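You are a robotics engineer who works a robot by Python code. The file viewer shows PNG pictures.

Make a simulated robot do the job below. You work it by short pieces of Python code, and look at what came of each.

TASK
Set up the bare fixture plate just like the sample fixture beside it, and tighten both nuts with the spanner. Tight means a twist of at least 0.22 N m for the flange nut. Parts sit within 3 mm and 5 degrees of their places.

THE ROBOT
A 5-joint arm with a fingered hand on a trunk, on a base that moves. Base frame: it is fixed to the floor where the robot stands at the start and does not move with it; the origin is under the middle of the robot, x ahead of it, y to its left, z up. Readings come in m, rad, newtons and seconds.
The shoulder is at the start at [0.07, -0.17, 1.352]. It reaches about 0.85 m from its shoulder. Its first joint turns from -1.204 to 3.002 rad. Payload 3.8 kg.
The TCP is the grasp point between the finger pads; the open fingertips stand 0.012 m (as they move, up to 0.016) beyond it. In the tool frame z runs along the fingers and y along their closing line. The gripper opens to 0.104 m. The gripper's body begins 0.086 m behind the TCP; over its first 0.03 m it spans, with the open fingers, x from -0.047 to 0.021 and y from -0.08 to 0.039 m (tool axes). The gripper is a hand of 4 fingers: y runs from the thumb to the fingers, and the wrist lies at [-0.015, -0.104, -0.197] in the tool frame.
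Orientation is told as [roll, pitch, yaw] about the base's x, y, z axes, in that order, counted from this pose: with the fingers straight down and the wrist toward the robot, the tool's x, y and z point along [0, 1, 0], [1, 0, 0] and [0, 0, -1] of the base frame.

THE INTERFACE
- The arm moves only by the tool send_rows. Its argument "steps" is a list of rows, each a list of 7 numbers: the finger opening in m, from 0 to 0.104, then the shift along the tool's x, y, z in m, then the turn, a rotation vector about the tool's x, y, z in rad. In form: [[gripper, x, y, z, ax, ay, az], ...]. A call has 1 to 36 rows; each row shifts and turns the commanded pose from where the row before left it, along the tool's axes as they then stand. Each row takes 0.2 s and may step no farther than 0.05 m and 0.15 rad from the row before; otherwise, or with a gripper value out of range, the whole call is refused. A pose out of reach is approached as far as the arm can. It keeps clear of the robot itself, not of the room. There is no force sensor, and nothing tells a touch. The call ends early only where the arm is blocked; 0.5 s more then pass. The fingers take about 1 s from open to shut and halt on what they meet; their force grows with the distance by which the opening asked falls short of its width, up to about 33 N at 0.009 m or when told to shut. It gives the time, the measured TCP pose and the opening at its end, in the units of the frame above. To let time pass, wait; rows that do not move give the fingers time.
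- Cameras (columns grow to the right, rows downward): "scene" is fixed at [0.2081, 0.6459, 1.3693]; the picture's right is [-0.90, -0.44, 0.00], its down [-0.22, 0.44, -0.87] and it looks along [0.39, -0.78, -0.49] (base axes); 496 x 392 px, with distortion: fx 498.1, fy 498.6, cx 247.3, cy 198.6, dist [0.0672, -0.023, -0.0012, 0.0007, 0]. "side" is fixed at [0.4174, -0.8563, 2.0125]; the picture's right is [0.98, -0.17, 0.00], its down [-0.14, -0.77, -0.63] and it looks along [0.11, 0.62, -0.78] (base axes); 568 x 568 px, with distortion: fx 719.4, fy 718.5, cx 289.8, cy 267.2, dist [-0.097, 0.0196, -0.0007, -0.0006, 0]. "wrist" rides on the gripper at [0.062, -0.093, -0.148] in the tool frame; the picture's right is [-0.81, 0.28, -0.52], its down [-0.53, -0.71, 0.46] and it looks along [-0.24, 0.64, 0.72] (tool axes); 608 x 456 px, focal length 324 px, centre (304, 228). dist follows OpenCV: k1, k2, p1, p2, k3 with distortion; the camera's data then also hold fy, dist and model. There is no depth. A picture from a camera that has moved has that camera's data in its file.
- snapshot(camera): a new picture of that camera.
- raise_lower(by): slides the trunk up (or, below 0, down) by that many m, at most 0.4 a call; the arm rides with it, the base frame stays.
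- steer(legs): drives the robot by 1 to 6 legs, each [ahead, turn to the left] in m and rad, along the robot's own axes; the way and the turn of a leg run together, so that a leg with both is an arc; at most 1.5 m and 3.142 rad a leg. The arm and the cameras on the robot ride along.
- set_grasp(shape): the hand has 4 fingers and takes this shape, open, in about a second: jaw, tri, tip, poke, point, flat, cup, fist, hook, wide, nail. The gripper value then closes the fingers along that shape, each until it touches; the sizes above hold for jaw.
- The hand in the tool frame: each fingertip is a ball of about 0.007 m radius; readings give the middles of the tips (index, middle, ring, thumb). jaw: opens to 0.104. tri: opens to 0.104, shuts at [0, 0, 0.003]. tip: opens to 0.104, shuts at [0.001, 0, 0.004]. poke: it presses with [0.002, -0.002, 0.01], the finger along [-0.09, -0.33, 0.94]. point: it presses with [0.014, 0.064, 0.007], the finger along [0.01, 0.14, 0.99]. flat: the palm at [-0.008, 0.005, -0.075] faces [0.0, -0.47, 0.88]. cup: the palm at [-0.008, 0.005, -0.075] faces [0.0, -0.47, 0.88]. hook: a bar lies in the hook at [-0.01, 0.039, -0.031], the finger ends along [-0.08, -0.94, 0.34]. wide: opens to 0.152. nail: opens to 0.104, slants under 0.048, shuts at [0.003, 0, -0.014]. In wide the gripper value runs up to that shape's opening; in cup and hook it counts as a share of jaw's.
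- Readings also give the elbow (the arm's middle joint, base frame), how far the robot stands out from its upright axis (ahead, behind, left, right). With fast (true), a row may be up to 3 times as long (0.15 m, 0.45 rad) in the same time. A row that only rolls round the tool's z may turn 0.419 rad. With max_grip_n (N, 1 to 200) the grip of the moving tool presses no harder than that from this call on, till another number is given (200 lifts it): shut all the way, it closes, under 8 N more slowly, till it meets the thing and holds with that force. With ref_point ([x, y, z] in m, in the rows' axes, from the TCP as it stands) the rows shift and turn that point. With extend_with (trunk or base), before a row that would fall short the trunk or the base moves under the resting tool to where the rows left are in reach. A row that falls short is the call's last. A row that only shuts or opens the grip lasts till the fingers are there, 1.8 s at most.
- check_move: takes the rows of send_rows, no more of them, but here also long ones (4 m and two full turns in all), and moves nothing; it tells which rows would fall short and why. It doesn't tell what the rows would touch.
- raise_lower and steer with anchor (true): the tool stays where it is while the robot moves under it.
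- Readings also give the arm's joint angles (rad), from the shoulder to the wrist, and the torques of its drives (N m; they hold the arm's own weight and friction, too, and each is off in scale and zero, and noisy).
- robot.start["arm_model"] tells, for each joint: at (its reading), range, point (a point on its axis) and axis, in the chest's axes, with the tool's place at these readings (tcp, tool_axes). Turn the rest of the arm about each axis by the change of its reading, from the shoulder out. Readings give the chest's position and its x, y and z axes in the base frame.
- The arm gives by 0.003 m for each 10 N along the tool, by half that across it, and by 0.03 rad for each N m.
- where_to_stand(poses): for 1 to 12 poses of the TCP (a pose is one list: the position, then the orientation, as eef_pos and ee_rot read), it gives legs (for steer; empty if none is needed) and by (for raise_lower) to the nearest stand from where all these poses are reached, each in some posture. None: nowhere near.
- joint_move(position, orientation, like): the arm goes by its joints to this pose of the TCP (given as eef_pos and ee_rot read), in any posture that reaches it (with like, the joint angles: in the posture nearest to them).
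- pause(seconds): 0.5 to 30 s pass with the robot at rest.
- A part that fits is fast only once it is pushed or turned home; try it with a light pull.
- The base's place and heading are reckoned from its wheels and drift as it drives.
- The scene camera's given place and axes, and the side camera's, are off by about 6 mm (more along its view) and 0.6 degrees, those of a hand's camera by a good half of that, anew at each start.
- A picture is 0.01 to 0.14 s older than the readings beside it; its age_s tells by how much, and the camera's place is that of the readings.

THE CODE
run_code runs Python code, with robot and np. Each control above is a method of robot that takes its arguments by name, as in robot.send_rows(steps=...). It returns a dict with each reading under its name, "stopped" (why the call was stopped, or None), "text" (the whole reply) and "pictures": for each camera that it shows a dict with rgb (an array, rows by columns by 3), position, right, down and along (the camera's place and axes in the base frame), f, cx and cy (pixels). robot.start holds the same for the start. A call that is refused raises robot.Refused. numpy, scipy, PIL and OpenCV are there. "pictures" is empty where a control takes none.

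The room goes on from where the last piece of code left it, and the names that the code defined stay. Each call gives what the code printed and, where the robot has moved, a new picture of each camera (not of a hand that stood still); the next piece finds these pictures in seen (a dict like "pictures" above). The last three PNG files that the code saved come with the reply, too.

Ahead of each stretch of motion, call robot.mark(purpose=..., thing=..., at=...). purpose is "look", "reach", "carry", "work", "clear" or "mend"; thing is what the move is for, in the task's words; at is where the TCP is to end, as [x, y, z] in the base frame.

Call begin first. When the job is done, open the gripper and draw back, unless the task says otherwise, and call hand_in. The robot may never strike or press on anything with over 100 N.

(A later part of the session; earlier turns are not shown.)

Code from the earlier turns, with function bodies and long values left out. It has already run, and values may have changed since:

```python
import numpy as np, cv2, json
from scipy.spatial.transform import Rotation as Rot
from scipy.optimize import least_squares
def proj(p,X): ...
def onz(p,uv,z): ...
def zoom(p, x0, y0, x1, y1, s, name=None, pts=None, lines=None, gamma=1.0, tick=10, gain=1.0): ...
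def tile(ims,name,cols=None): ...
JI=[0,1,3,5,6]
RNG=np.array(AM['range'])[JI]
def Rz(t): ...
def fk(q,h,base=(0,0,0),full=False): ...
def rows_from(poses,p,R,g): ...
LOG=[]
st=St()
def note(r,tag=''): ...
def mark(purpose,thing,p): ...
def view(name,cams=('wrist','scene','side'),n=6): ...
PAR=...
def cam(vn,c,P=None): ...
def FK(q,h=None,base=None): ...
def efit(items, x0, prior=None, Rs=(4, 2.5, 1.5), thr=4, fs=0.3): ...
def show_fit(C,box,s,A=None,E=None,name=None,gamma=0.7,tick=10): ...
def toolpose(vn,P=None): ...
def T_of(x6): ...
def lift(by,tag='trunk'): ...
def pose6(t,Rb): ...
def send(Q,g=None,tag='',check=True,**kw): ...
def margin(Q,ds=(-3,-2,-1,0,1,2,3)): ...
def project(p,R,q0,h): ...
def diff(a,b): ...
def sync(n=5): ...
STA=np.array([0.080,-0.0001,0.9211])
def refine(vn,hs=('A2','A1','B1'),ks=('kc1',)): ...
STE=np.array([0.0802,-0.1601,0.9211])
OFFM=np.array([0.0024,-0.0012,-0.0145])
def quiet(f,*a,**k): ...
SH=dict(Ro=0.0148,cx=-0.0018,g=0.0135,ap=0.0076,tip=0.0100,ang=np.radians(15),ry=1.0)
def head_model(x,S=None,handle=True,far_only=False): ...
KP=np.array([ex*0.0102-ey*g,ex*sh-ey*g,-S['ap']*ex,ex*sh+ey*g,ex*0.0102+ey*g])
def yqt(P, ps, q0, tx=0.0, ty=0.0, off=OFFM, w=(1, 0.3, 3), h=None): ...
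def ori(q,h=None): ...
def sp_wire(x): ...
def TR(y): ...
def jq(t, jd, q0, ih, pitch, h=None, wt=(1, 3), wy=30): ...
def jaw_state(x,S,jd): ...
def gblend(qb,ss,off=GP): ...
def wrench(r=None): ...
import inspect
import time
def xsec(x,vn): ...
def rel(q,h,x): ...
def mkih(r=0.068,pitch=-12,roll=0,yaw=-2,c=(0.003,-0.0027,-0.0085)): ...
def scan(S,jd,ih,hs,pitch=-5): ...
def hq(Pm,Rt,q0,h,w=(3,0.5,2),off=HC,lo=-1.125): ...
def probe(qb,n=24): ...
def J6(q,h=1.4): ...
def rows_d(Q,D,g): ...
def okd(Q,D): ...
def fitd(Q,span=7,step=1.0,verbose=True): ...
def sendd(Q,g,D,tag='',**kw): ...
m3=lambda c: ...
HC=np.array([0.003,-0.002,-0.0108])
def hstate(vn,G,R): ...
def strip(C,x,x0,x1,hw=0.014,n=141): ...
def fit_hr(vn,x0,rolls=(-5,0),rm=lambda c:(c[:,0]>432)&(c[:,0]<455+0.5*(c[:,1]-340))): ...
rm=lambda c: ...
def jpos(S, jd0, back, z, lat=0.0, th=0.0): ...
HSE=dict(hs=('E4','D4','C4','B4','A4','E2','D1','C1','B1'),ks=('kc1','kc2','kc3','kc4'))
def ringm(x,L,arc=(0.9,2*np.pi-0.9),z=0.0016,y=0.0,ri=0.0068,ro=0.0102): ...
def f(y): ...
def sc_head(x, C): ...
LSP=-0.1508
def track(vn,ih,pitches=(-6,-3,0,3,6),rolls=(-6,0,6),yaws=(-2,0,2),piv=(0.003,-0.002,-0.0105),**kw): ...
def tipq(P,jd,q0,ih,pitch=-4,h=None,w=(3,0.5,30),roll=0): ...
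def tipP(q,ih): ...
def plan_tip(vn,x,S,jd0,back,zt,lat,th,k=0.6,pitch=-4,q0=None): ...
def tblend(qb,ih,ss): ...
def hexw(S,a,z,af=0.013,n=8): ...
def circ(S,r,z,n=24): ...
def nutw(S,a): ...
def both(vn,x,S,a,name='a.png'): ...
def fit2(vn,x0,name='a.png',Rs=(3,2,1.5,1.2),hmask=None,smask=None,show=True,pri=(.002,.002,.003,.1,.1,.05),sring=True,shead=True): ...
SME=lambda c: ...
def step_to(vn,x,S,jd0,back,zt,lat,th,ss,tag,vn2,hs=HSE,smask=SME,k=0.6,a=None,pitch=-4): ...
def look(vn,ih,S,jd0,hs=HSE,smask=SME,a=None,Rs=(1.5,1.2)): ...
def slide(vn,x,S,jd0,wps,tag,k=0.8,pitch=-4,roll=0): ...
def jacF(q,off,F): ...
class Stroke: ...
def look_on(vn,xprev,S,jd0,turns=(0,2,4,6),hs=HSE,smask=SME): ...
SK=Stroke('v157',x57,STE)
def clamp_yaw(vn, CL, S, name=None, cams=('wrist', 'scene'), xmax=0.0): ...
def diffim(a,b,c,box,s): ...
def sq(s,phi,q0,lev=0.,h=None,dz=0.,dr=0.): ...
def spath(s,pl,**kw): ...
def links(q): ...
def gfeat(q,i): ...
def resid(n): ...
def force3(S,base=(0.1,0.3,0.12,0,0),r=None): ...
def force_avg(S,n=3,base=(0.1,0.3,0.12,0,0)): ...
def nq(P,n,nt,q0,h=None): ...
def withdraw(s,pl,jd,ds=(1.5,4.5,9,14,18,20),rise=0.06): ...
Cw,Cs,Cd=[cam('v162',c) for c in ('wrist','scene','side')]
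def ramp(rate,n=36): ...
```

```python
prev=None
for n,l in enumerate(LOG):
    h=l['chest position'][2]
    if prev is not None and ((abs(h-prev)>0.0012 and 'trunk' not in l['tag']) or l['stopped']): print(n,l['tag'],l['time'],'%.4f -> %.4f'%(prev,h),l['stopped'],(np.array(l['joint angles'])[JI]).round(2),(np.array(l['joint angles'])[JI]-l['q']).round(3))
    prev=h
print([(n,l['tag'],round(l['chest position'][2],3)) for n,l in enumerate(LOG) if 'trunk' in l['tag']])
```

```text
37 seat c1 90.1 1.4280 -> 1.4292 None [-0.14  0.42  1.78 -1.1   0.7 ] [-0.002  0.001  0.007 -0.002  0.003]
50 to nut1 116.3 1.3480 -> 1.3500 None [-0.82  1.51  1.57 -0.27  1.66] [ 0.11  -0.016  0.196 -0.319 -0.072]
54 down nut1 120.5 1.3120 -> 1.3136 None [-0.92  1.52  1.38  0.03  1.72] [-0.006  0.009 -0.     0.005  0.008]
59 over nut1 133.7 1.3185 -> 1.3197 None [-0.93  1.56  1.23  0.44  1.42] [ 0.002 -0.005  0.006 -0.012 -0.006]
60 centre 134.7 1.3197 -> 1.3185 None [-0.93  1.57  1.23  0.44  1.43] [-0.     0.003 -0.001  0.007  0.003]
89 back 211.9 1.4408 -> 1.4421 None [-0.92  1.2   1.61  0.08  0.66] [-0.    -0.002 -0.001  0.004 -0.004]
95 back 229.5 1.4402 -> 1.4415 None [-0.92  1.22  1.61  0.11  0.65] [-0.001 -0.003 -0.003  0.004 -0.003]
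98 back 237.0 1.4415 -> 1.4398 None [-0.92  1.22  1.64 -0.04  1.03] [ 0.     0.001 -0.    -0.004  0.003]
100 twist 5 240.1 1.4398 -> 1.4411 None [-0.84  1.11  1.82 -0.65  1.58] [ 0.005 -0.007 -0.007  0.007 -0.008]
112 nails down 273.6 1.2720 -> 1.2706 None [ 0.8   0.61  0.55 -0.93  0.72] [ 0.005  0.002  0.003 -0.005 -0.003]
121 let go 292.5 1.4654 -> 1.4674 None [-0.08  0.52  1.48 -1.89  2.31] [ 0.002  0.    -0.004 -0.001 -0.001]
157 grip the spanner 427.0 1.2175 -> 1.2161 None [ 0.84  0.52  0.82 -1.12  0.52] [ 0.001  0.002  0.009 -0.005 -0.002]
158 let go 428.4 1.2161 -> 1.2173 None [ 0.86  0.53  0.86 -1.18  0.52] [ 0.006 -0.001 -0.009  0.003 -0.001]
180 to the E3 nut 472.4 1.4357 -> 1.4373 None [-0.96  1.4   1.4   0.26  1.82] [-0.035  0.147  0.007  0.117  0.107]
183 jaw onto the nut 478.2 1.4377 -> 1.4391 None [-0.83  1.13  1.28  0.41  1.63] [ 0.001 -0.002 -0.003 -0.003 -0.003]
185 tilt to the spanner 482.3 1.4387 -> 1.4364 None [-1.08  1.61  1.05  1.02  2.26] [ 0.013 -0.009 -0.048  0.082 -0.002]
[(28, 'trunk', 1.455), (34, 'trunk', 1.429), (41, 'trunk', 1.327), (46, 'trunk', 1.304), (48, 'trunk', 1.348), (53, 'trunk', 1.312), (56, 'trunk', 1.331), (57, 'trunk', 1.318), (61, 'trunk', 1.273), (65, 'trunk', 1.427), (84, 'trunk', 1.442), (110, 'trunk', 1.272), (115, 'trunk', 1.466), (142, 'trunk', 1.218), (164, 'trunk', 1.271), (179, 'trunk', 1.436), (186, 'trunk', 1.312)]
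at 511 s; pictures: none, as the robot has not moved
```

```python
FL=-1; SH['ang']=FL*abs(SH['ang']); J15=Rz(np.radians(15*FL)); TPJ=J15@np.array([0.0102,0,-0.0057]); KPF=KP*[1,FL,1]
src=inspect.getsource(head_model).replace('((45,118),(-150,-45))','(((45,118),(-150,-45)) if FL>0 else ((45,150),(-118,-45)))'); exec(src)
src=inspect.getsource(jaw_state).replace('Rz(np.radians(15))','J15'); exec(src)
src=inspect.getsource(jq).replace('J=Rz(np.radians(15))','J=J15'); exec(src)
src=inspect.getsource(scan).replace('Rz(np.radians(15))','J15'); exec(src)
src=inspect.getsource(sp_wire).replace('np.linspace(60,330,28)','np.linspace(60,330,28)*FL'); exec(src)
uvk=np.array([[64.5,419.5],[103,429.8],[120.5,413],[120,396],[87.5,386]])  # KP order, mirrored: the first is now the near jaw
def f(y):
    t,R=TR(np.r_[y[:4],y[4],0]); c=t+R@[LSP,0,0.0016]
    return np.r_[(proj(Cw,t+KPF@R.T)-uvk).ravel()*.5,proj(Cw,c)[0]-[382.3,418.5],proj(Cs,c)[0]-[133.9,237.4],(proj(Cd,t+R@KPF[2])[0]-[295.4,286.2])]
so=least_squares(f,[0.09,-0.24,0.8565,np.radians(190),0],x_scale=[.001]*3+[.02]*2); y=so.x; print(y[:3],np.degrees(y[3:]),so.fun.round(1))
x0=pose6(*TR(np.r_[y,0]))
its=[(Cw,lambda x,C:head_model(x,handle=False),lambda c:c[:,1]<453),(Cw,lambda x,C:ringm(x,LSP),None),(Cs,lambda x,C:ringm(x,LSP,arc=(2.0,4.6)),None),(Cd,lambda x,C:head_model(x,handle=False),None)]
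x62=efit(its,x0,[.001,.001,.001,.02,.02,.05],Rs=(2.5,1.5,1.2),thr=3); t,R=T_of(x62); print(x62,efit.res,'yaw',np.degrees(x62[5])%360,'ring top',t+R@[LSP,0,0.0016])
show_fit(Cw,(50,360,410,456),5,np.vstack([sp_wire(x62),head_model(x62,handle=False)[0],ringm(x62,LSP)[0]]),name='a.png')
hd=np.degrees(x62[5])%360
for r_ in (0.088,0.09):
    Gp=t+R@[-r_,0,0]; Gp[2]=0.857
    for h in (1.24,1.26,1.28,1.30):
        q=yqt(Gp,hd-90,np.array([-1.0,1.7,1.2,0.8,1.0]),tx=-2.3,ty=2,h=h); print(r_,h,q.round(2),ori(q,h))
```

```text
[ 0.0894 -0.238   0.8558] [189.4     -0.7041] [ 0.4 -0.7 -0.3 -0.5  0.2  1.   0.   0.5 -0.5  0.2  0.1 -0.1  0.3  0.3 -0.3 -0.9]
[ 0.0896 -0.2373  0.8543 -0.0061 -0.0218 -2.9819] 0.23726635063205745 yaw 189.15027380351077 ring top [ 0.2384 -0.2133  0.859 ]
0.088 1.24 [-1.05  1.66  1.06  1.04  0.98] ('yaw 99.1 tilt', array([-2.4,  3.1]), 'thumb-index dz -0.8')
0.088 1.26 [-1.03  1.61  1.12  0.92  0.88] ('yaw 99.1 tilt', array([-2. , -2.4]), 'thumb-index dz -0.7')
0.088 1.28 [-1.    1.54  1.18  0.78  0.77] ('yaw 99.0 tilt', array([-1.6, -8.9]), 'thumb-index dz -0.5')
0.088 1.3 [-0.95  1.45  1.23  0.65  0.63] ('yaw 98.9 tilt', array([ -1.2, -16.4]), 'thumb-index dz -0.4')
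0.09 1.24 [-1.05  1.65  1.06  1.03  0.97] ('yaw 99.1 tilt', array([-2.3,  2.5]), 'thumb-index dz -0.8')
0.09 1.26 [-1.03  1.6   1.12  0.91  0.88] ('yaw 99.1 tilt', array([-1.9, -3. ]), 'thumb-index dz -0.7')
0.09 1.28 [-0.99  1.54  1.18  0.78  0.76] ('yaw 99.0 tilt', array([-1.5, -9.5]), 'thumb-index dz -0.5')
0.09 1.3 [-0.94  1.45  1.23  0.65  0.62] ('yaw 98.8 tilt', array([ -1.2, -17.1]), 'thumb-index dz -0.4')
at 511 s; pictures: a.png
```

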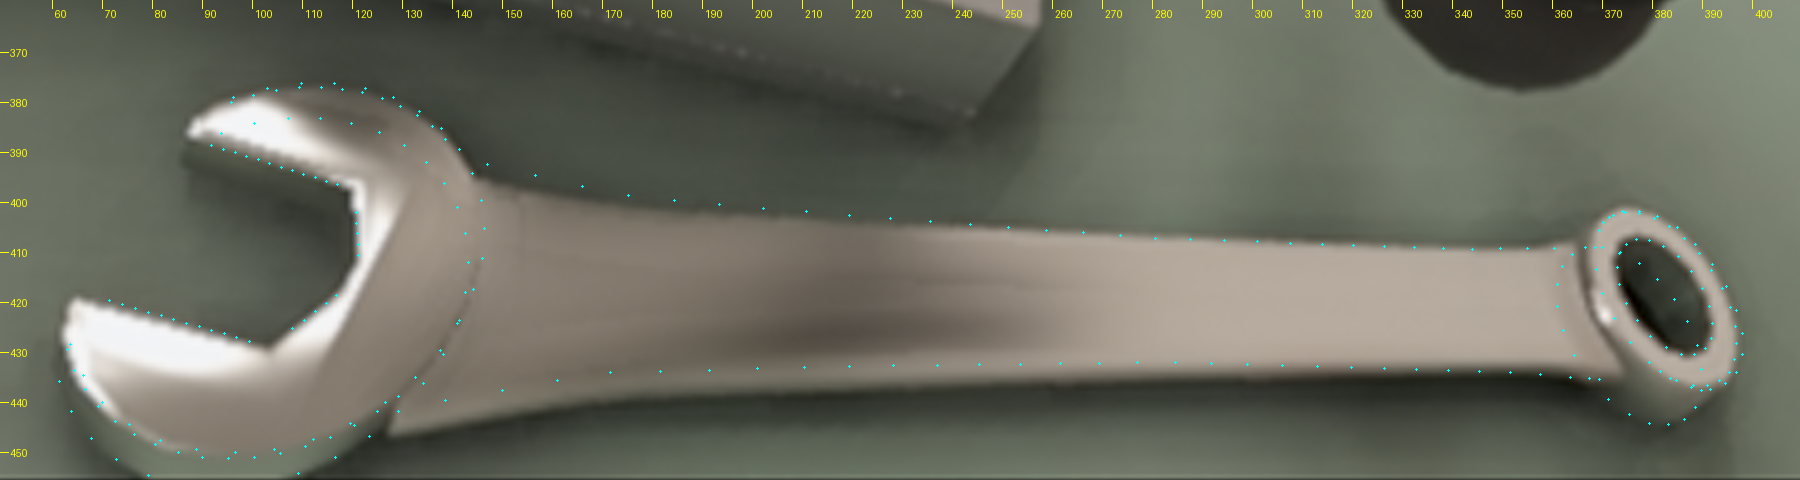

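```python
def sendh(Q,H,g,tag='',**kw):
    # rows through joint postures Q at trunk heights H
    g=np.array(g,float) if hasattr(g,'__len__') else np.full(len(Q),g)
    rows=rows_from([fk(q,h) for q,h in zip(Q,H)],*st.cmd,g); c=robot.check_move(steps=rows)['text']; assert c.startswith('every'),c
    r=robot.send_rows(steps=rows,**kw); st.q=Q[-1].copy(); st.g=float(g[-1]); note(r,tag)
    qr=np.array(r['joint angles'])[JI]; h=r['chest position'][2]; a=FK(qr,h); b=FK(Q[-1],H[-1])
    print('   reached-planned mm',((a[0]-b[0])*1000).round(1),'deg',np.degrees(Rot.from_matrix(a[1]@b[1].T).as_rotvec()).round(2),'trunk %.4f planned %.4f'%(h,H[-1]))
    if r['stopped'] or 'out of reach' in r['text'] or 'short' in r['text']: sync(); raise RuntimeError('fell short: '+r['text'][:400])
    st.h=h; st.cmd=fk(Q[-1],H[-1]); st.q=project(*st.cmd,qr,h); st.hc=H[-1]
    print('   commanded - its projection at the real trunk height',diff(st.cmd,fk(st.q,h)).round(1))
    return r
def hblend(qb,hb,ss,off=OFFM,sz=None):
    qa=st.q.copy(); ha=st.h; P=lambda q,h:FK(q,h)[0]+FK(q,h)[1]@off; ta,tb=P(qa,ha),P(qb,hb); Q=[]; H=[]; sz=ss if sz is None else sz
    for s,z in zip(ss,sz):
        qi=qa+(qb-qa)*s; h=ha+(hb-ha)*s; T=np.r_[(ta+(tb-ta)*s)[:2],ta[2]+(tb[2]-ta[2])*z]; Q.append(least_squares(lambda q:np.r_[(P(q,h)-T)*1000,q-qi],qi,xtol=1e-10,ftol=1e-10).x); H.append(h)
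    return np.array(Q),np.array(H)
t,R=T_of(x62); G1=t+R@[-0.089,0.0006,0]; G1[2]=0.857; print(G1)
qg=yqt(G1,hd-90,np.array([-1.0,1.7,1.2,0.8,1.0]),tx=-2.3,ty=2,h=1.241)
qh=yqt(G1+[0,0,0.032],hd-90,qg,tx=-2.3,ty=8,h=1.241); print(qh,ori(qh,1.241))
ss=np.array([0.04,0.11,0.21,0.32,0.44,0.56,0.68,0.79,0.89,0.96,1.0]); Q,H=hblend(qh,1.241,ss)
for q,h in zip(Q,H):
    p,Rr=FK(q,h); print(q.round(2),round(h,4),(p+Rr@OFFM).round(3),'knuckles',(p+np.array([[0.003,0.035,-0.014],[0.003,-0.04,-0.024]])@Rr.T)[:,2].round(3))
print(robot.check_move(steps=rows_from([fk(q,h) for q,h in zip(Q,H)],*st.cmd,0.02))['text'][:300])
```

```text
[ 0.1776 -0.2237  0.857 ]
[-1.0722  1.7152  0.9667  1.2148  1.0932] ('yaw 99.0 tilt', array([-2.4, 10.4]), 'thumb-index dz -0.9')
[-0.76  1.33  1.09  1.04  1.08] 1.3092 [ 0.16  -0.189  0.916] knuckles [0.93 0.91]
[-0.77  1.36  1.08  1.05  1.08] 1.3042 [ 0.161 -0.191  0.914] knuckles [0.928 0.909]
[-0.8   1.39  1.08  1.06  1.08] 1.2971 [ 0.163 -0.195  0.912] knuckles [0.923 0.907]
[-0.83  1.44  1.07  1.07  1.08] 1.2893 [ 0.165 -0.199  0.908] knuckles [0.919 0.906]
[-0.87  1.49  1.07  1.08  1.08] 1.2808 [ 0.167 -0.203  0.905] knuckles [0.914 0.904]
[-0.91  1.54  1.05  1.1   1.08] 1.2722 [ 0.169 -0.208  0.902] knuckles [0.909 0.903]
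[-0.96  1.59  1.04  1.13  1.08] 1.2637 [ 0.172 -0.212  0.898] knuckles [0.904 0.901]
[-1.    1.64  1.02  1.16  1.09] 1.2559 [ 0.174 -0.216  0.895] knuckles [0.899 0.9  ]
[-1.03  1.68  0.99  1.18  1.09] 1.2488 [ 0.176 -0.22   0.892] knuckles [0.895 0.898]
[-1.06  1.7   0.98  1.2   1.09] 1.2438 [ 0.177 -0.222  0.89 ] knuckles [0.892 0.897]
[-1.07  1.72  0.97  1.21  1.09] 1.241 [ 0.178 -0.224  0.889] knuckles [0.89  0.897]
would fall short: row 2, 3, 4, 5, 6, 7, 8, 9, 10 (row 2: the arm can't take that pose from this posture; short by 0.004 m and 0.035 rad; no clear posture reaches the last pose from here; it does with the tool turned by [-0.087, -0.244, 0.017] rad about the base axes; with extend_with the robot looks
at 511 s; pictures: scene, wrist, side
```

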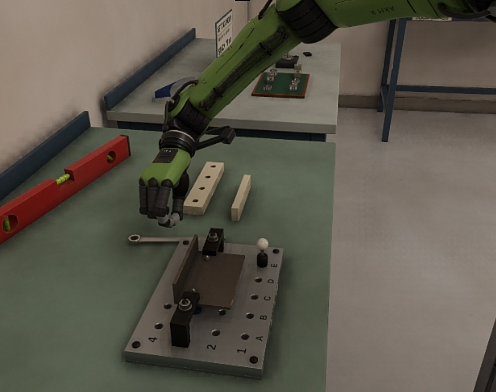

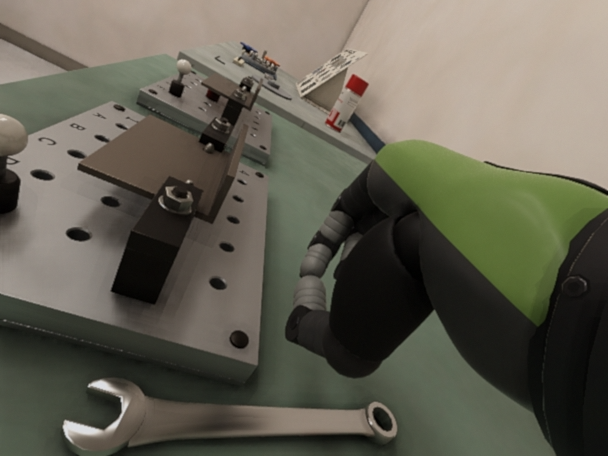

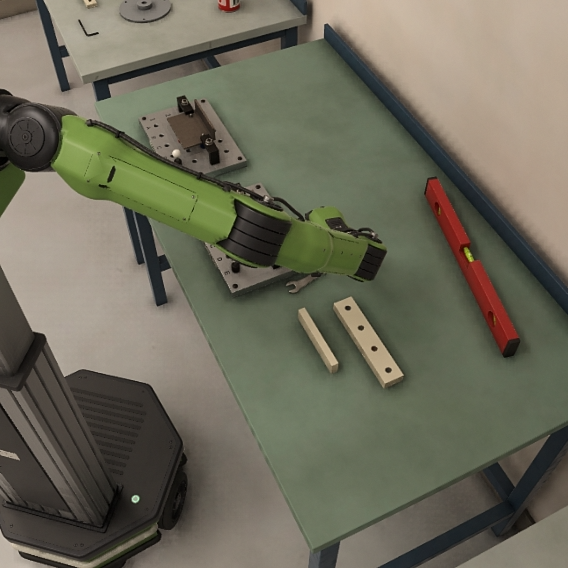

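```python
ihn=mkih(r=0.066,pitch=-11,roll=-3,yaw=-1.5,c=(0.003,-0.0022,-0.009))
def sol(S,beta,h,q0,ih=ihn,p0=-4):
    # jaw on the nut, handle at bearing beta; errors: world pitch, roll, in-hand yaw
    hdg=np.radians(beta+180)
    def full(v):
        q,dy=v[:5],v[5]; p,R=FK(q,h); nt=ih[1][:,2]; Dm=Rot.from_rotvec(nt*dy).as_matrix(); t=p+R@(HC+Dm@(ih[0]-HC)); M=R@Dm@ih[1]; Mj=M@J15
        return t,(np.arctan2(M[1,0],M[0,0])-hdg+np.pi)%(2*np.pi)-np.pi,np.degrees([np.arcsin(Mj[2,0]),np.arcsin(Mj[2,1]),dy])
    def f(v): t,ey,e=full(v); return np.r_[(t-np.r_[S[:2],0.9198])*3000,ey*300,((e-[p0,0,0])/[8,3,6])**3]
    L=np.r_[RNG[:,0]+.03,-1]; U=np.r_[RNG[:,1]-.03,1]
    so=least_squares(f,np.clip(np.r_[q0,0],L+.001,U-.001),bounds=(L,U),max_nfev=60); t,ey,e=full(so.x); bad=np.linalg.norm(t-np.r_[S[:2],0.9198])>5e-4 or abs(ey)>0.01
    return so.x[:5],e,(9 if bad else np.abs((e-[p0,0,0])/[8,3,6]).max())
seeds2=[[-0.8,2.0,1.4,0.8,1.4],[-0.3,1.0,1.6,-0.5,0.8],[0.2,0.5,1.6,-1.3,0.6],[0.0,0.5,1.6,-1.8,2.3],[0.3,0.6,1.6,-1.5,-0.8],[-0.5,0.9,2.0,-1.6,-1.8]]
t0=time.time(); res={}
for beta in (94,64,34,4,-26,244,214,184,154,124):
    row=[]
    for h in np.arange(0.95,1.49,0.04):
        best=min((sol(STA,beta,h,np.array(s)) for s in seeds2),key=lambda a:a[2]); res[beta,round(h,2)]=best
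        if best[2]<1.3: row.append('%.2f:%.1f%s'%(h,best[2],best[0].round(1).tolist()))
    print(beta,row)
print(time.time()-t0)
```

```text
94 ['1.11:1.3[-0.8, 2.5, 1.5, 1.3, 0.6]']
64 ['0.95:0.9[-0.5, 2.5, 1.3, 1.6, 1.1]', '0.99:0.6[-0.6, 2.5, 1.3, 1.5, 1.1]', '1.03:0.5[-0.7, 2.5, 1.3, 1.4, 1.0]', '1.07:0.5[-0.7, 2.5, 1.4, 1.4, 1.0]', '1.11:0.7[-0.8, 2.5, 1.4, 1.3, 0.9]', '1.15:1.0[-0.9, 2.5, 1.4, 1.1, 0.8]']
34 ['0.95:0.2[-0.5, 2.4, 1.2, 1.5, 1.6]', '0.99:0.3[-0.6, 2.3, 1.3, 1.4, 1.5]', '1.03:0.3[-0.6, 2.3, 1.3, 1.3, 1.4]', '1.07:0.2[-0.7, 2.3, 1.4, 1.2, 1.4]', '1.11:0.0[-0.7, 2.3, 1.4, 1.1, 1.4]', '1.15:0.4[-0.8, 2.2, 1.5, 1.0, 1.3]', '1.19:0.9[-0.8, 2.2, 1.5, 0.8, 1.3]']
4 ['1.15:1.2[-0.7, 2.0, 1.4, 0.9, 1.6]', '1.19:0.7[-0.8, 2.0, 1.5, 0.8, 1.5]', '1.23:0.0[-0.8, 2.0, 1.6, 0.6, 1.5]', '1.27:0.9[-0.9, 2.0, 1.7, 0.3, 1.5]']
-26 ['1.27:1.1[-0.8, 1.8, 1.6, 0.4, 1.7]', '1.31:0.4[-0.9, 1.8, 1.8, -0.1, 1.7]']
244 ['1.27:0.2[-0.3, 0.7, 2.4, -2.0, 1.7]', '1.31:0.3[-0.3, 0.7, 2.3, -1.9, 1.6]', '1.35:0.7[-0.3, 0.6, 2.2, -1.8, 1.6]', '1.39:1.2[-0.3, 0.6, 2.1, -1.7, 1.5]']
214 []
184 ['1.19:1.1[-0.3, 0.5, 1.3, 1.5, -2.2]']
154 []
124 ['1.47:0.8[0.9, 0.2, 0.1, -1.7, -3.0]']
28.06865119934082
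at 511 s; pictures: none, as the robot has not moved
```

```python
qh=yqt(G1+[0,0,0.025],hd-90,qg,tx=-2.3,ty=8,h=1.243); print(qh,ori(qh,1.243))
Q=gblend(qh,[0.08,0.25,0.48,0.7,0.88,0.97,1.0],off=OFFM); print([(FK(q)[0]+FK(q)[1]@OFFM).round(3).tolist() for q in Q]); margin(Q)
mark('mend','spanner',G1-[0,0,0.014])
r=send(Q,0.021,tag='over the spanner')
r=lift(1.243-st.h); view('v163'); quiet(refine,'v163',**HSE); print(PAR['Dv163'])
p,Rr=toolpose('v163'); print('mid',p+Rr@OFFM,G1,ori(st.q),r['fingertips'])
Cw=cam('v163','wrist'); show_fit(Cw,(100,180,480,400),5,np.vstack([sp_wire(x62),head_model(x62,handle=False)[0],ringm(x62,LSP)[0]]),name='a.png')
```

```text
[-1.0685  1.701   0.9913  1.1655  1.063 ] ('yaw 99.0 tilt', array([-2.3,  8.4]), 'thumb-index dz -0.8')
[[0.161, -0.19, 0.92], [0.164, -0.196, 0.926], [0.168, -0.205, 0.934], [0.172, -0.213, 0.941], [0.175, -0.219, 0.947], [0.177, -0.223, 0.95], [0.178, -0.224, 0.951]]
margin  -3:ok -2:ok -1:ok 0:ok 1:ok 2:ok 3:ok
[over the spanner] t=512.8 stop=None eef=[0.6539, 0.0693, 0.9356] open=0.0207 dq=[-0.0015 -0.001   0.0067 -0.0085 -0.005 ] chest=[0.0158, 0.0041, 1.3144] odo=[0.0198, 0.0046, 1.198]
   reached-planned mm [-0.9  0.4  0.5]
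[trunk] t=514.2 stop=None eef=[0.6553, 0.0694, 0.8647] open=0.0207 dq=[ 0.0005  0.001  -0.0003  0.0005 -0.002 ] chest=[0.0149, 0.0054, 1.2406] odo=[0.0198, 0.0046, 1.198]
[-0.693, 0.247]
sync: reported-projected [ 0.6 -0.8 -0.8  1.1  0.2  0.4] projected-read [-1.5 -0.6 -0.5  0.7  1.  -1.9]
[-0.0003  0.0001 -0.0003  0.0009 -0.0023  0.0026]
mid [ 0.1777 -0.2232  0.8796] [ 0.1776 -0.2237  0.857 ] ('yaw 99.0 tilt', array([-2.3,  8.4]), 'thumb-index dz -0.8') [[0.0016, 0.0186, -0.0132], [-0.0091, -0.004, -0.0474], [-0.0248, -0.0071, -0.0553], [0.0021, -0.0175, -0.0158]]
at 514 s; pictures: scene, wrist, side, a.png
```

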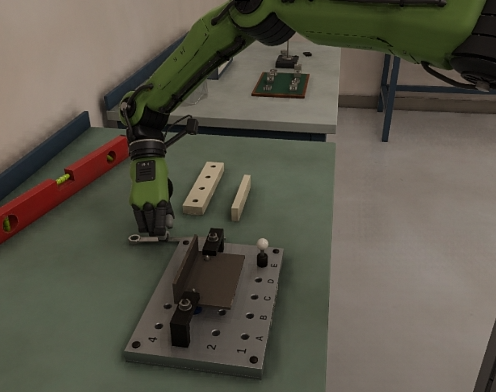

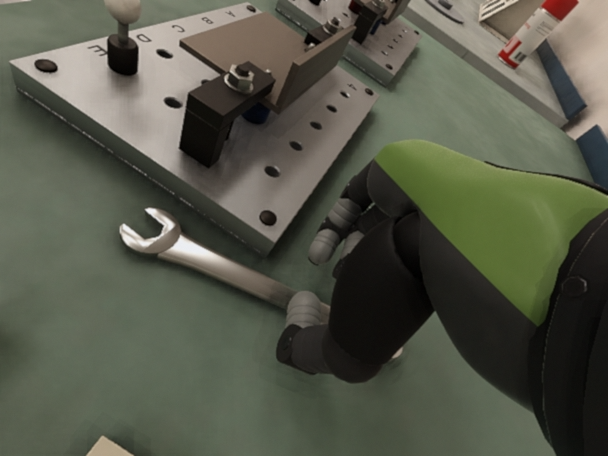

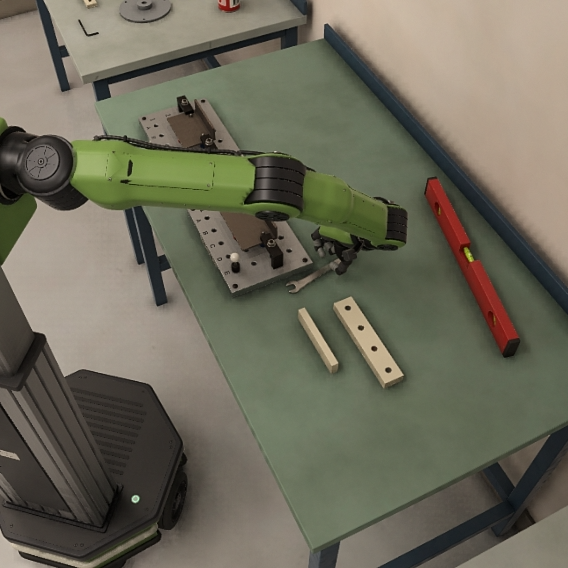

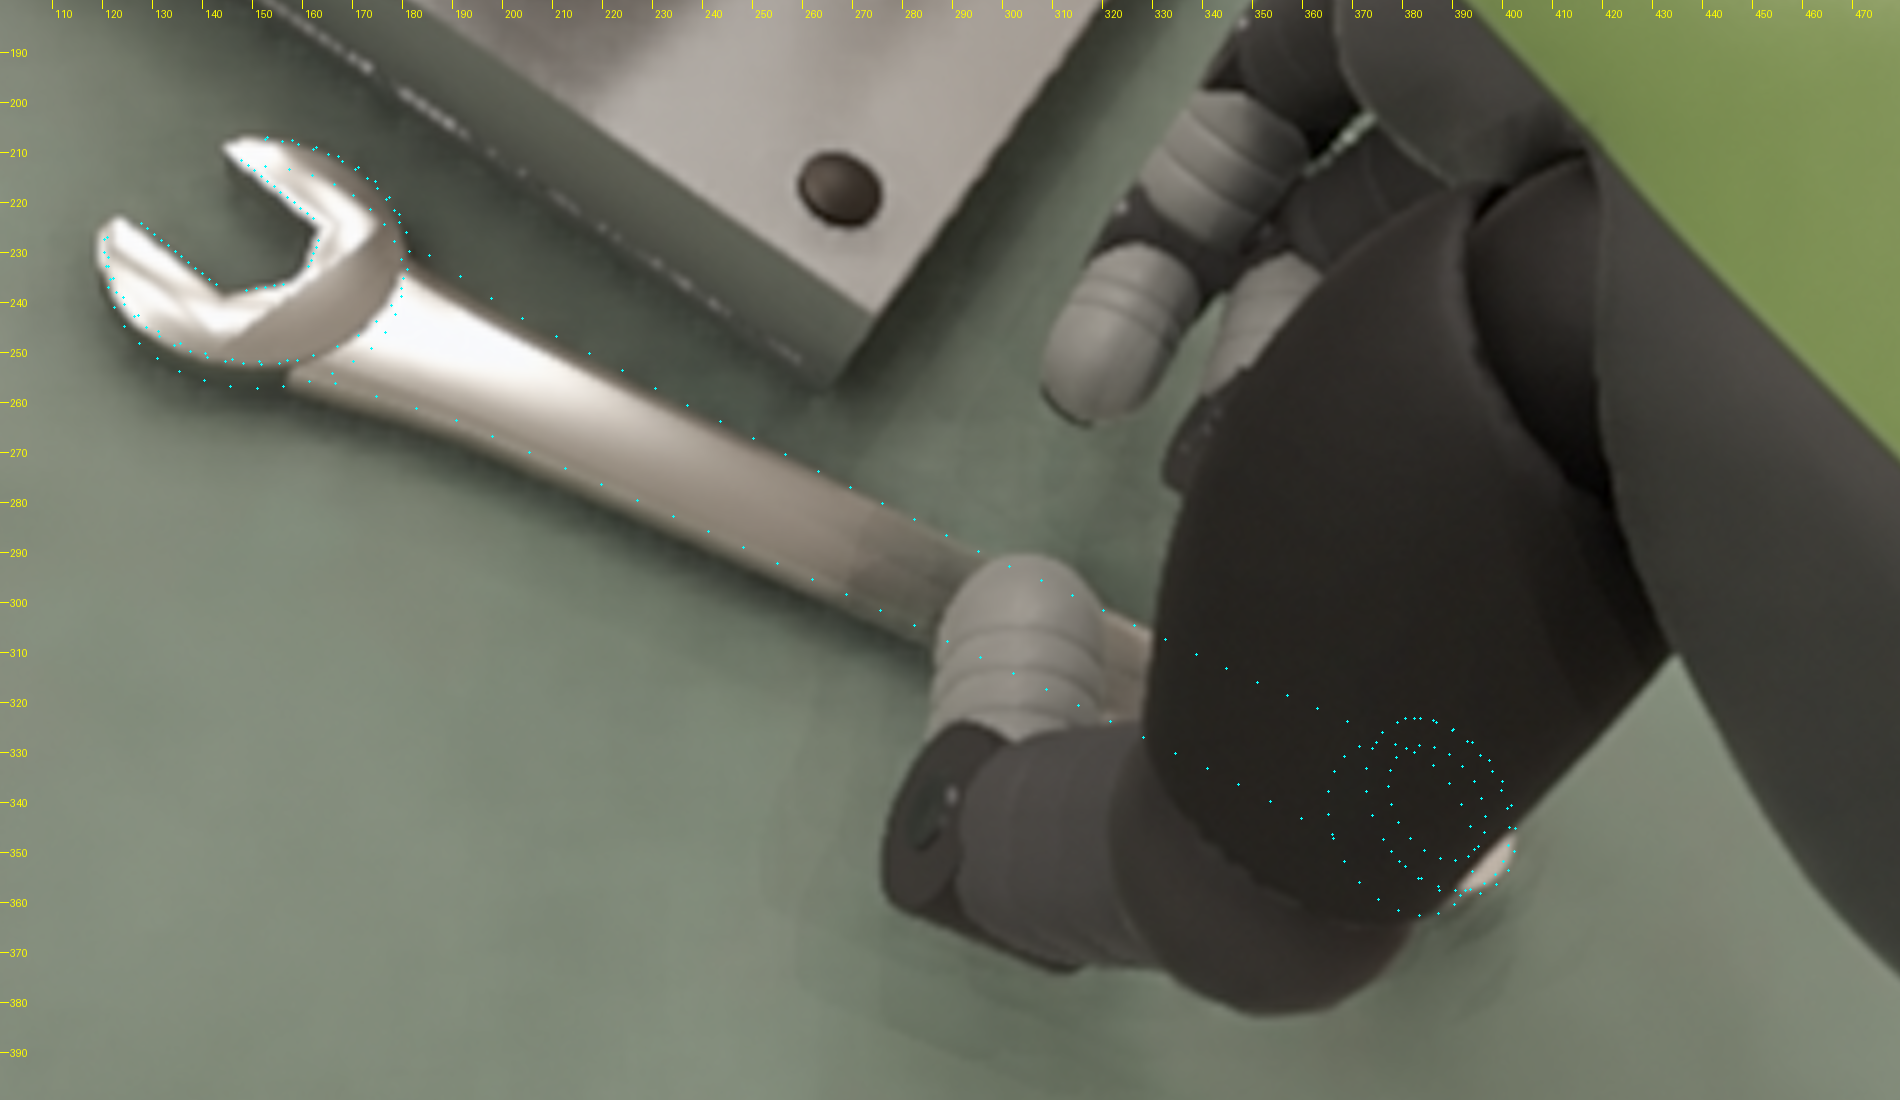

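```python
def mq(P,psi,q0,tx=-2.3,ty=2.): return yqt(np.array(P,float),psi,q0,tx=tx,ty=ty)
def seg(qa,qb,ss,off=OFFM):
    P=lambda q:FK(q)[0]+FK(q)[1]@off; ta,tb=P(qa),P(qb); Q=[]
    for s in ss:
        qi=qa+(qb-qa)*s; Q.append(least_squares(lambda q:np.r_[(P(q)-(ta+(tb-ta)*s))*1000,q-qi],qi,xtol=1e-10,ftol=1e-10).x)
    return np.array(Q)
err=(p+Rr@OFFM)-(FK(st.q)[0]+FK(st.q)[1]@OFFM); print('real-commanded',err*1000)
yv=np.array([np.cos(np.radians(hd-90)),np.sin(np.radians(hd-90)),0])
Pa=G1+0.0008*yv-err*[0.6,0.6,0]; Pa[2]=0.8588; qa=mq(Pa,hd-90,st.q); dv=0.024*np.array([np.cos(np.radians(6)),np.sin(np.radians(6)),0]); qb=mq(Pa+dv+[0,0,0.0003],hd-90,qa); print(ori(qa),ori(qb))
Q1=seg(st.q,qa,[0.2,0.5,0.78,0.94,1.0]); Q2=seg(qa,qb,[0.12,0.38,0.68,0.9,1.0]); Q=np.vstack([Q1,qa,Q2]); margin(Q)
r=send(Q,[0.021]*5+[0.0]*6,tag='draw the spanner clear',max_grip_n=3); print(r['fingertips'])
view('v164'); quiet(refine,'v164',**HSE); print(PAR['Dv164']); p,Rr=toolpose('v164'); print('mid',p+Rr@OFFM)
Cw,Cs=cam('v164','wrist'),cam('v164','scene'); x0=x62+np.r_[dv,0,0,0]
def fit_flat(vn,x0,Rs=(4,2.5,1.5,1.2),name='a.png'):
    Cw,Cs=cam(vn,'wrist'),cam(vn,'scene'); ex=lambda x:np.r_[x[0],x[1],x62[2]+0.0008,0,0,x[2]]
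    def P6(x): t,R=TR(np.r_[x[0],x[1],0.8554,x[2],np.radians(-0.75),0]); return pose6(t,R)
    y=efit([(Cw,lambda x,C:head_model(P6(x),handle=False),None),(Cs,lambda x,C:ringm(P6(x),LSP,arc=(2.0,4.6)),None)],x0[[0,1,5]],[.004,.004,.08],Rs=Rs,thr=3); x=P6(y); print(vn,x[:3],'yaw',np.degrees(y[2])%360,efit.res)
    show_fit(Cw,(100,170,480,400),5,np.vstack([sp_wire(x),head_model(x,handle=False)[0],ringm(x,LSP)[0]]),name=name); return x
x64=fit_flat('v164',x0); print(xsec(x64,'v164'))
```

```text
real-commanded [0.2291 1.634  0.2348]
('yaw 99.1 tilt', array([-2.4,  3.2]), 'thumb-index dz -0.8') ('yaw 99.1 tilt', array([-1.9, -3.8]), 'thumb-index dz -0.7')
margin  -3:ok -2:ok -1:ok 0:ok 1:ok 2:ok 3:ok
[draw the spanner clear] t=517.7 stop=None eef=[0.6779, 0.0809, 0.845] open=0.0076 dq=[-0.001   0.0041  0.0032  0.0001  0.0056] chest=[0.015, 0.0053, 1.2406] odo=[0.0198, 0.0046, 1.198]
   reached-planned mm [-0.6  1.7  0.4]
[[0.0031, 0.0104, -0.0128], [-0.0098, -0.0039, -0.0526], [-0.0241, -0.0067, -0.0599], [0.0031, -0.013, -0.0149]]
[-0.0006  0.0002 -0.0001 -0.0014 -0.0003  0.0027]
mid [ 0.2001 -0.2194  0.8595]
v164 [ 0.114  -0.2351  0.8554] yaw 189.74772801647478 0.31520909462548735
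r 87.2 centre-mid y -1.0 z 5.0 | pitch 2.8 roll 1.8 yaw -0.5| idx edge-ball [-6.1  4.2] thumb edge-ball [4.1 5.9] sep 23.5
at 518 s; pictures: scene, wrist, side, a.png
```

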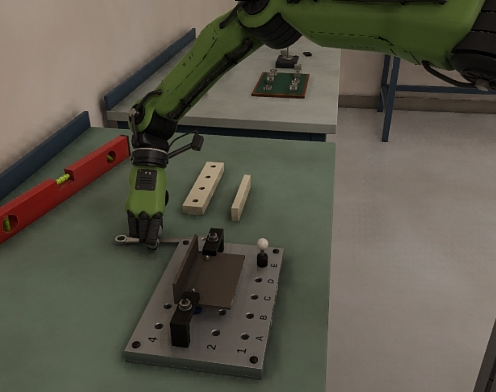

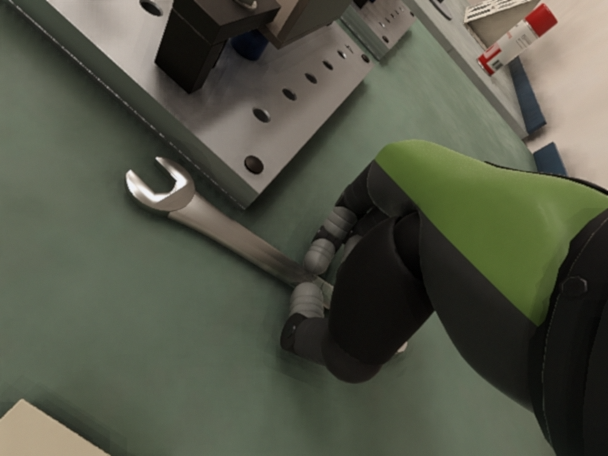

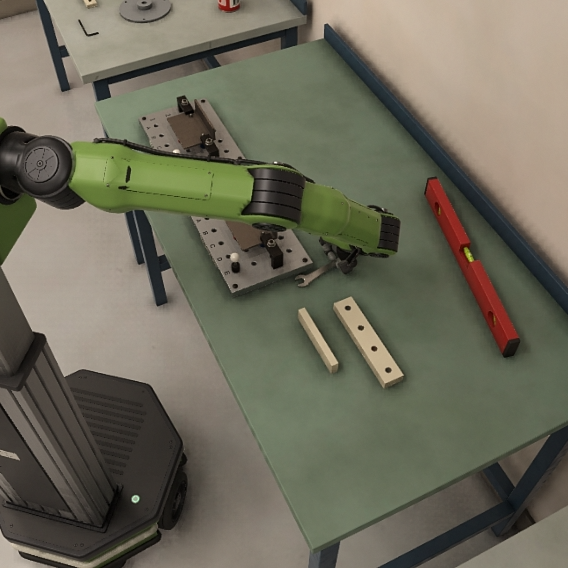

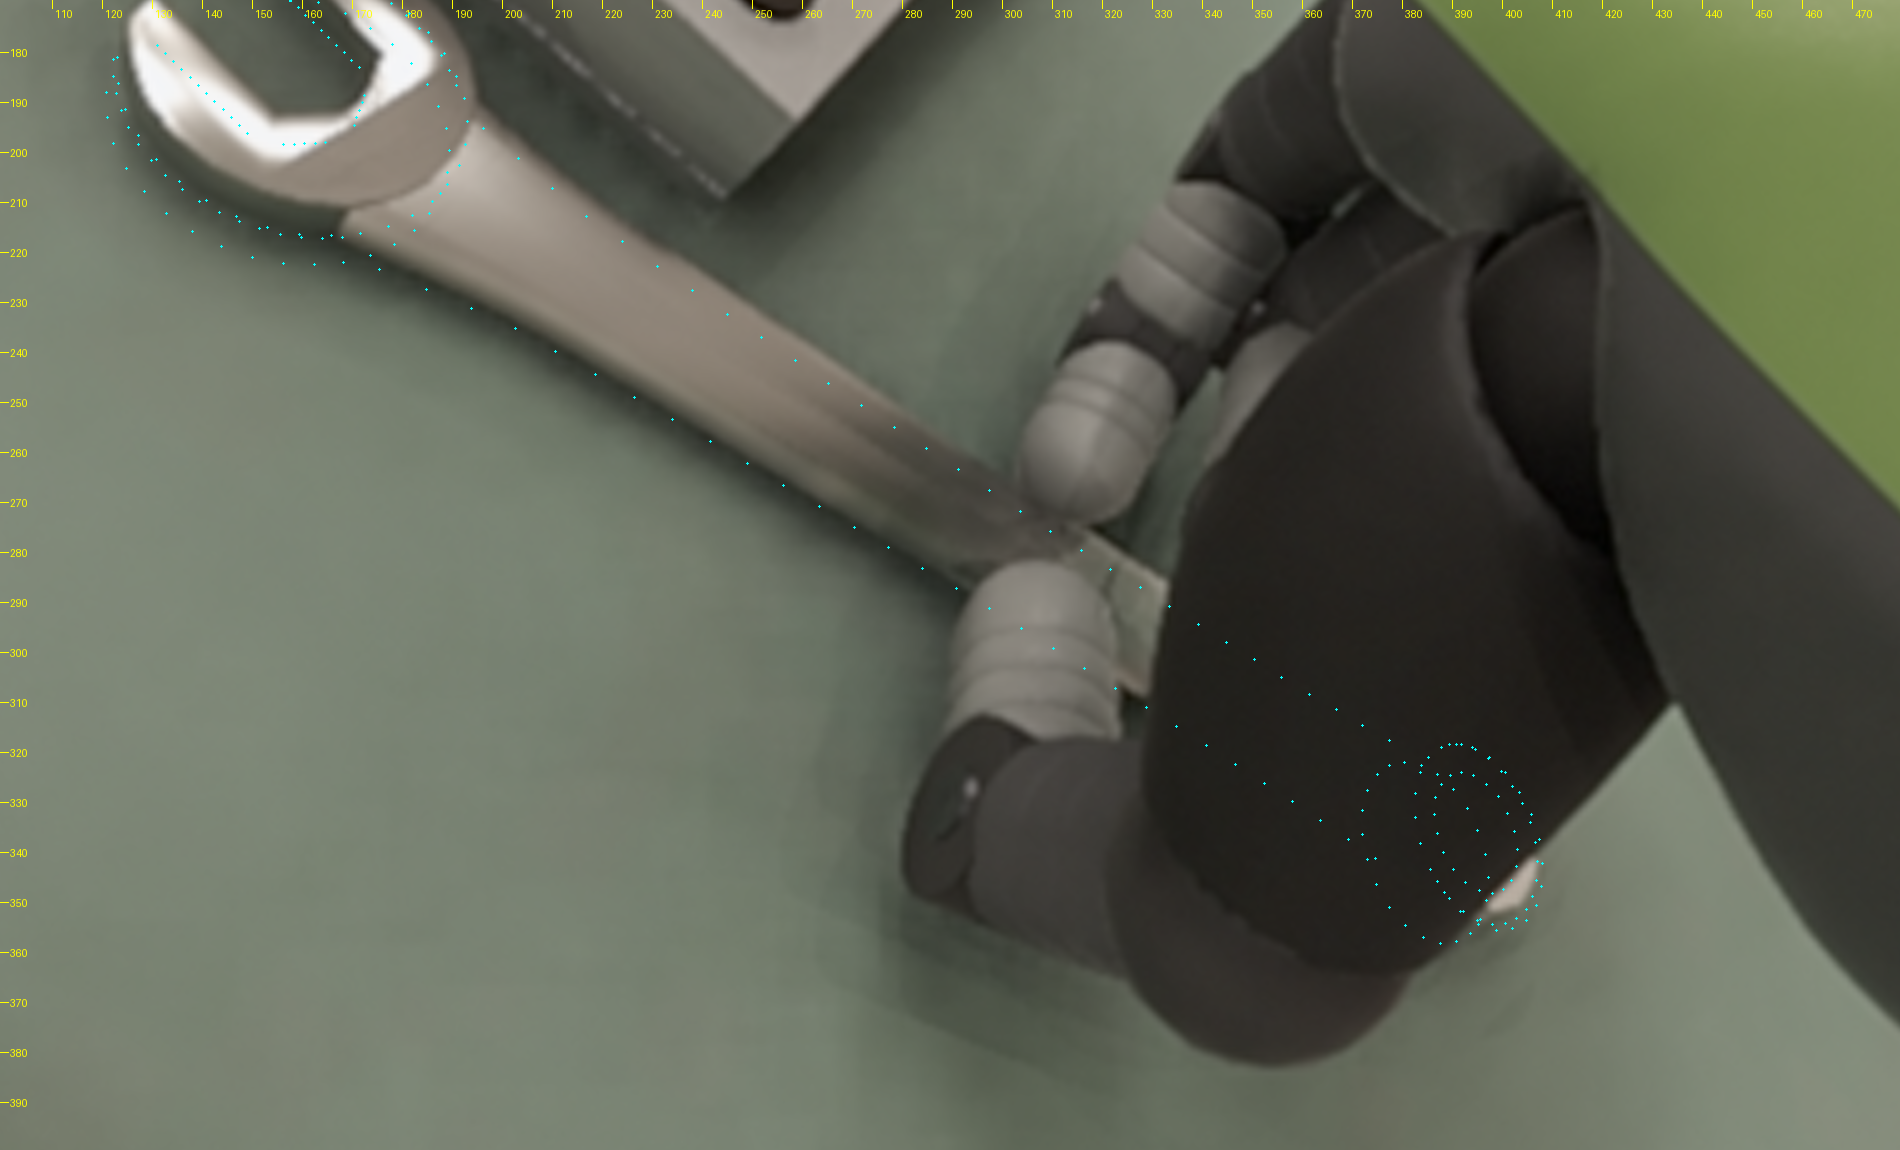

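```python
x64=fit_flat('v164',x64+np.r_[0.0003,0.0037,0,0,0,-0.02],Rs=(2.5,1.5,1.2)); print(xsec(x64,'v164'))
t,R=T_of(x64); G2=t+R@[-0.066,0.0007,0]; print(G2)
```

```text
v164 [ 0.1127 -0.2317  0.8554] yaw 188.58265772512368 0.26680815116387585
r 87.9 centre-mid y 0.8 z 5.1 | pitch 2.7 roll 1.8 yaw 0.7| idx edge-ball [-4.3  4.2] thumb edge-ball [5.9 5.9] sep 23.5
[ 0.178  -0.2226  0.8563]
at 518 s; pictures: a.png
```

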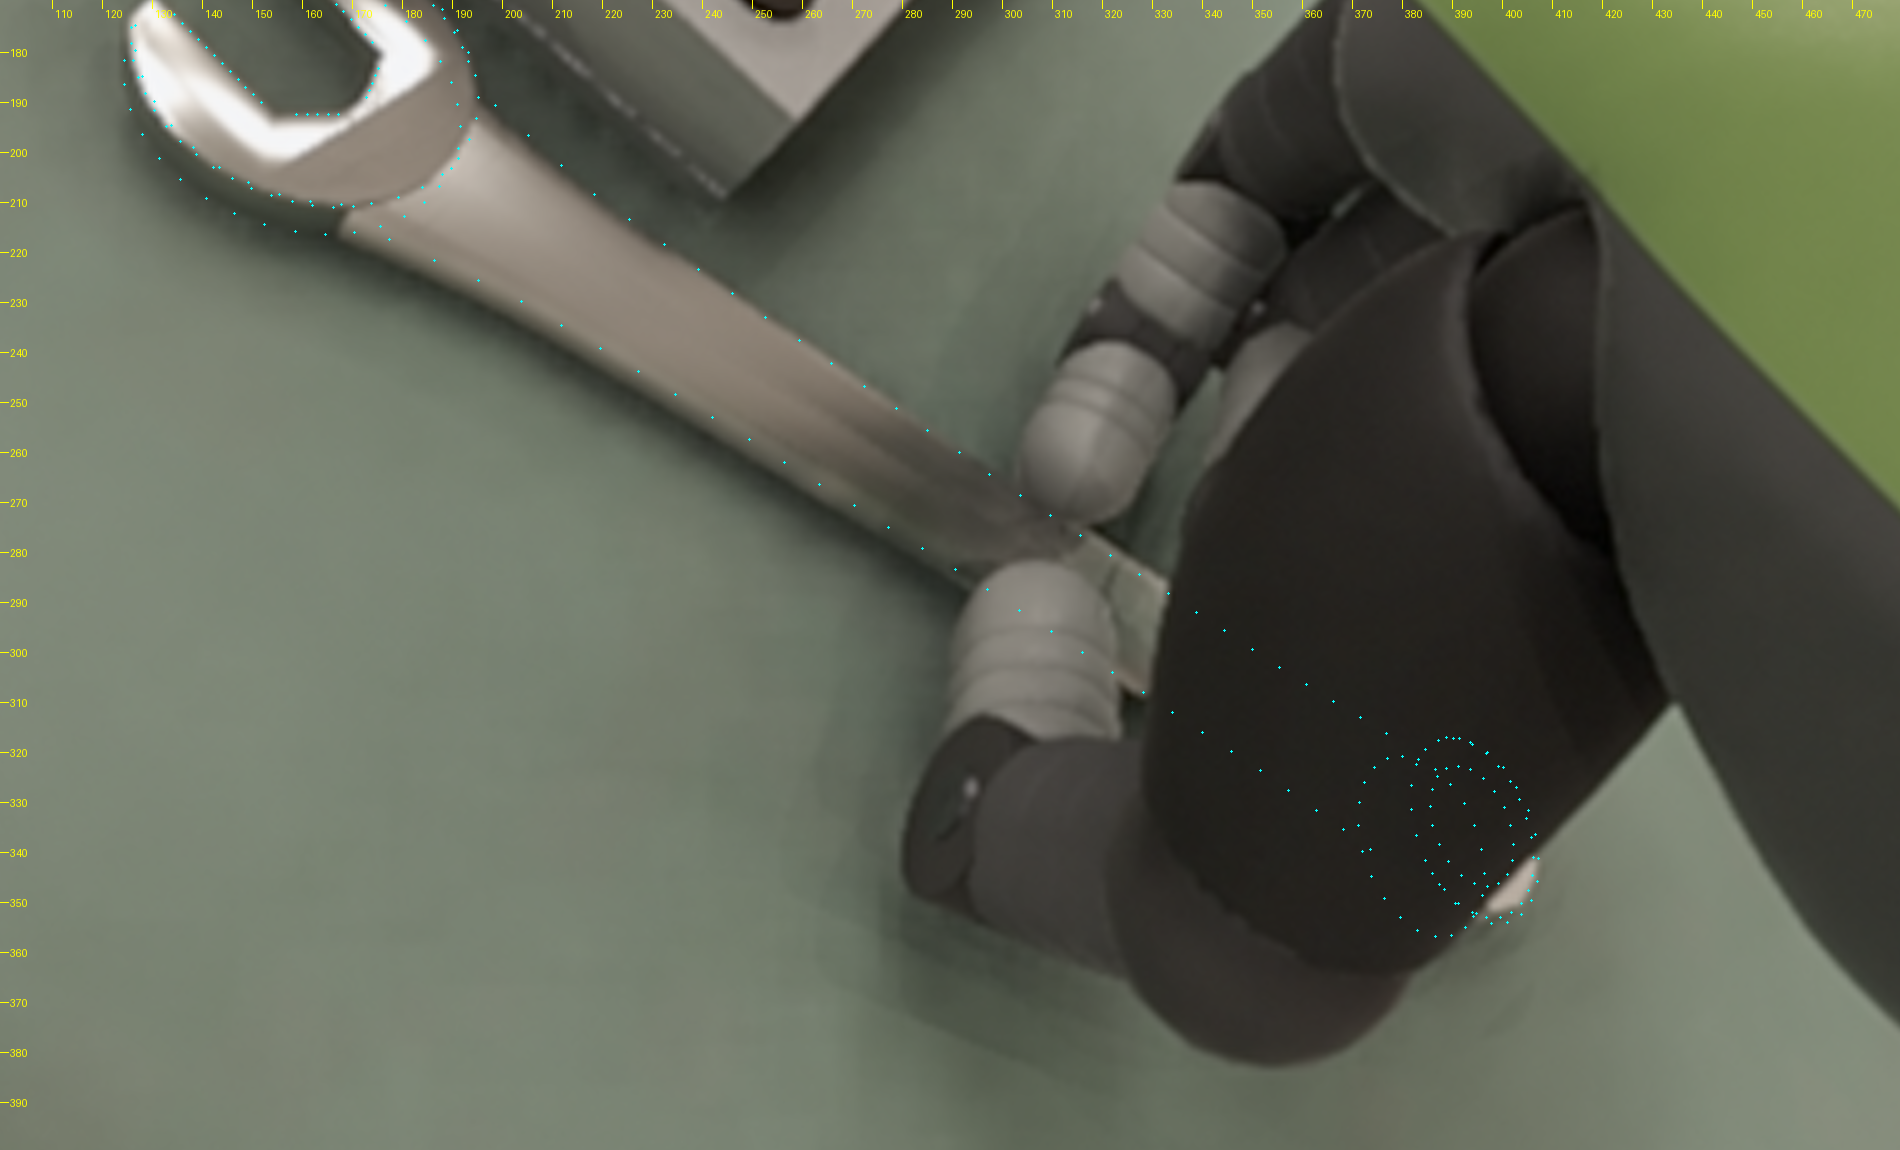

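```python
hd=np.degrees(x64[5])%360; yv=np.array([np.cos(np.radians(hd-90)),np.sin(np.radians(hd-90)),0])
Pb=G2+0.0008*yv; Pb[2]=0.8590; qa=mq(Pb,hd-90+0.5,st.q); Pc=Pb.copy(); Pc[2]=0.8558; qb=mq(Pc,hd-90+0.5,qa); print(ori(qb))
Q=np.vstack([st.q,seg(st.q,qa,[0.08,0.35,0.7,0.93]),seg(qa,qb,[0.4,0.85,1.0])])
r=send(Q,0.019,tag='to the balance point'); print(r['fingertips'])
view('v165'); quiet(refine,'v165',**HSE); print(PAR['Dv165']); p,Rr=toolpose('v165'); print('mid',p+Rr@OFFM,'balls',(p+np.array(r['fingertips'])[[0,3]]@Rr.T)[:,2],wrench()); force3(STE)
x65=fit_flat('v165',x64,Rs=(2.5,1.5,1.2)); print(xsec(x65,'v165'))
tile([zoom(cam(vn,'wrist'),285,245,345,305,10,gamma=.6,tick=5) for vn in ('v123','v165')]+[zoom(cam('v165','scene'),140,220,180,260,15,gamma=.6)],'b.png',3)
```

```text
('yaw 99.0 tilt', array([-2.3,  2.3]), 'thumb-index dz -0.8')
[to the balance point] t=520.3 stop=None eef=[0.6555, 0.0721, 0.8419] open=0.0201 dq=[ 0.0008  0.0043 -0.001   0.0055  0.0089] chest=[0.014, 0.0039, 1.2389] odo=[0.0198, 0.0046, 1.198]
   reached-planned mm [ 0.1  1.6 -0. ]
[[0.0028, 0.0173, -0.0137], [-0.0088, -0.0033, -0.0473], [-0.0241, -0.0064, -0.0545], [0.0033, -0.0171, -0.0152]]
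[-0.0008  0.0003  0.0009  0.0012 -0.0028  0.0018]
mid [ 0.1773 -0.2199  0.8567] balls [0.8567 0.8567] [ 3.31  8.34 -1.99 -0.1   0.01]
torque residual [-1.22  0.06  0.26 -0.57 -0.05] per N [-0.38 -0.34 -0.05  0.04  0.01] -> push, outward, up [-0.8  0.8 -3.3] +- [0.9 0.4 0.9] twist -0.09 Nm
v165 [ 0.1127 -0.2309  0.8554] yaw 188.57768472498165 0.23394240889415086
r 64.7 centre-mid y -2.6 z 3.1 | pitch -3.2 roll 2.4 yaw 0.5| idx edge-ball [-13.3   2.6] thumb edge-ball [8.  3.6] sep 34.4
at 520 s; pictures: scene, wrist, side, a.png, b.png
```

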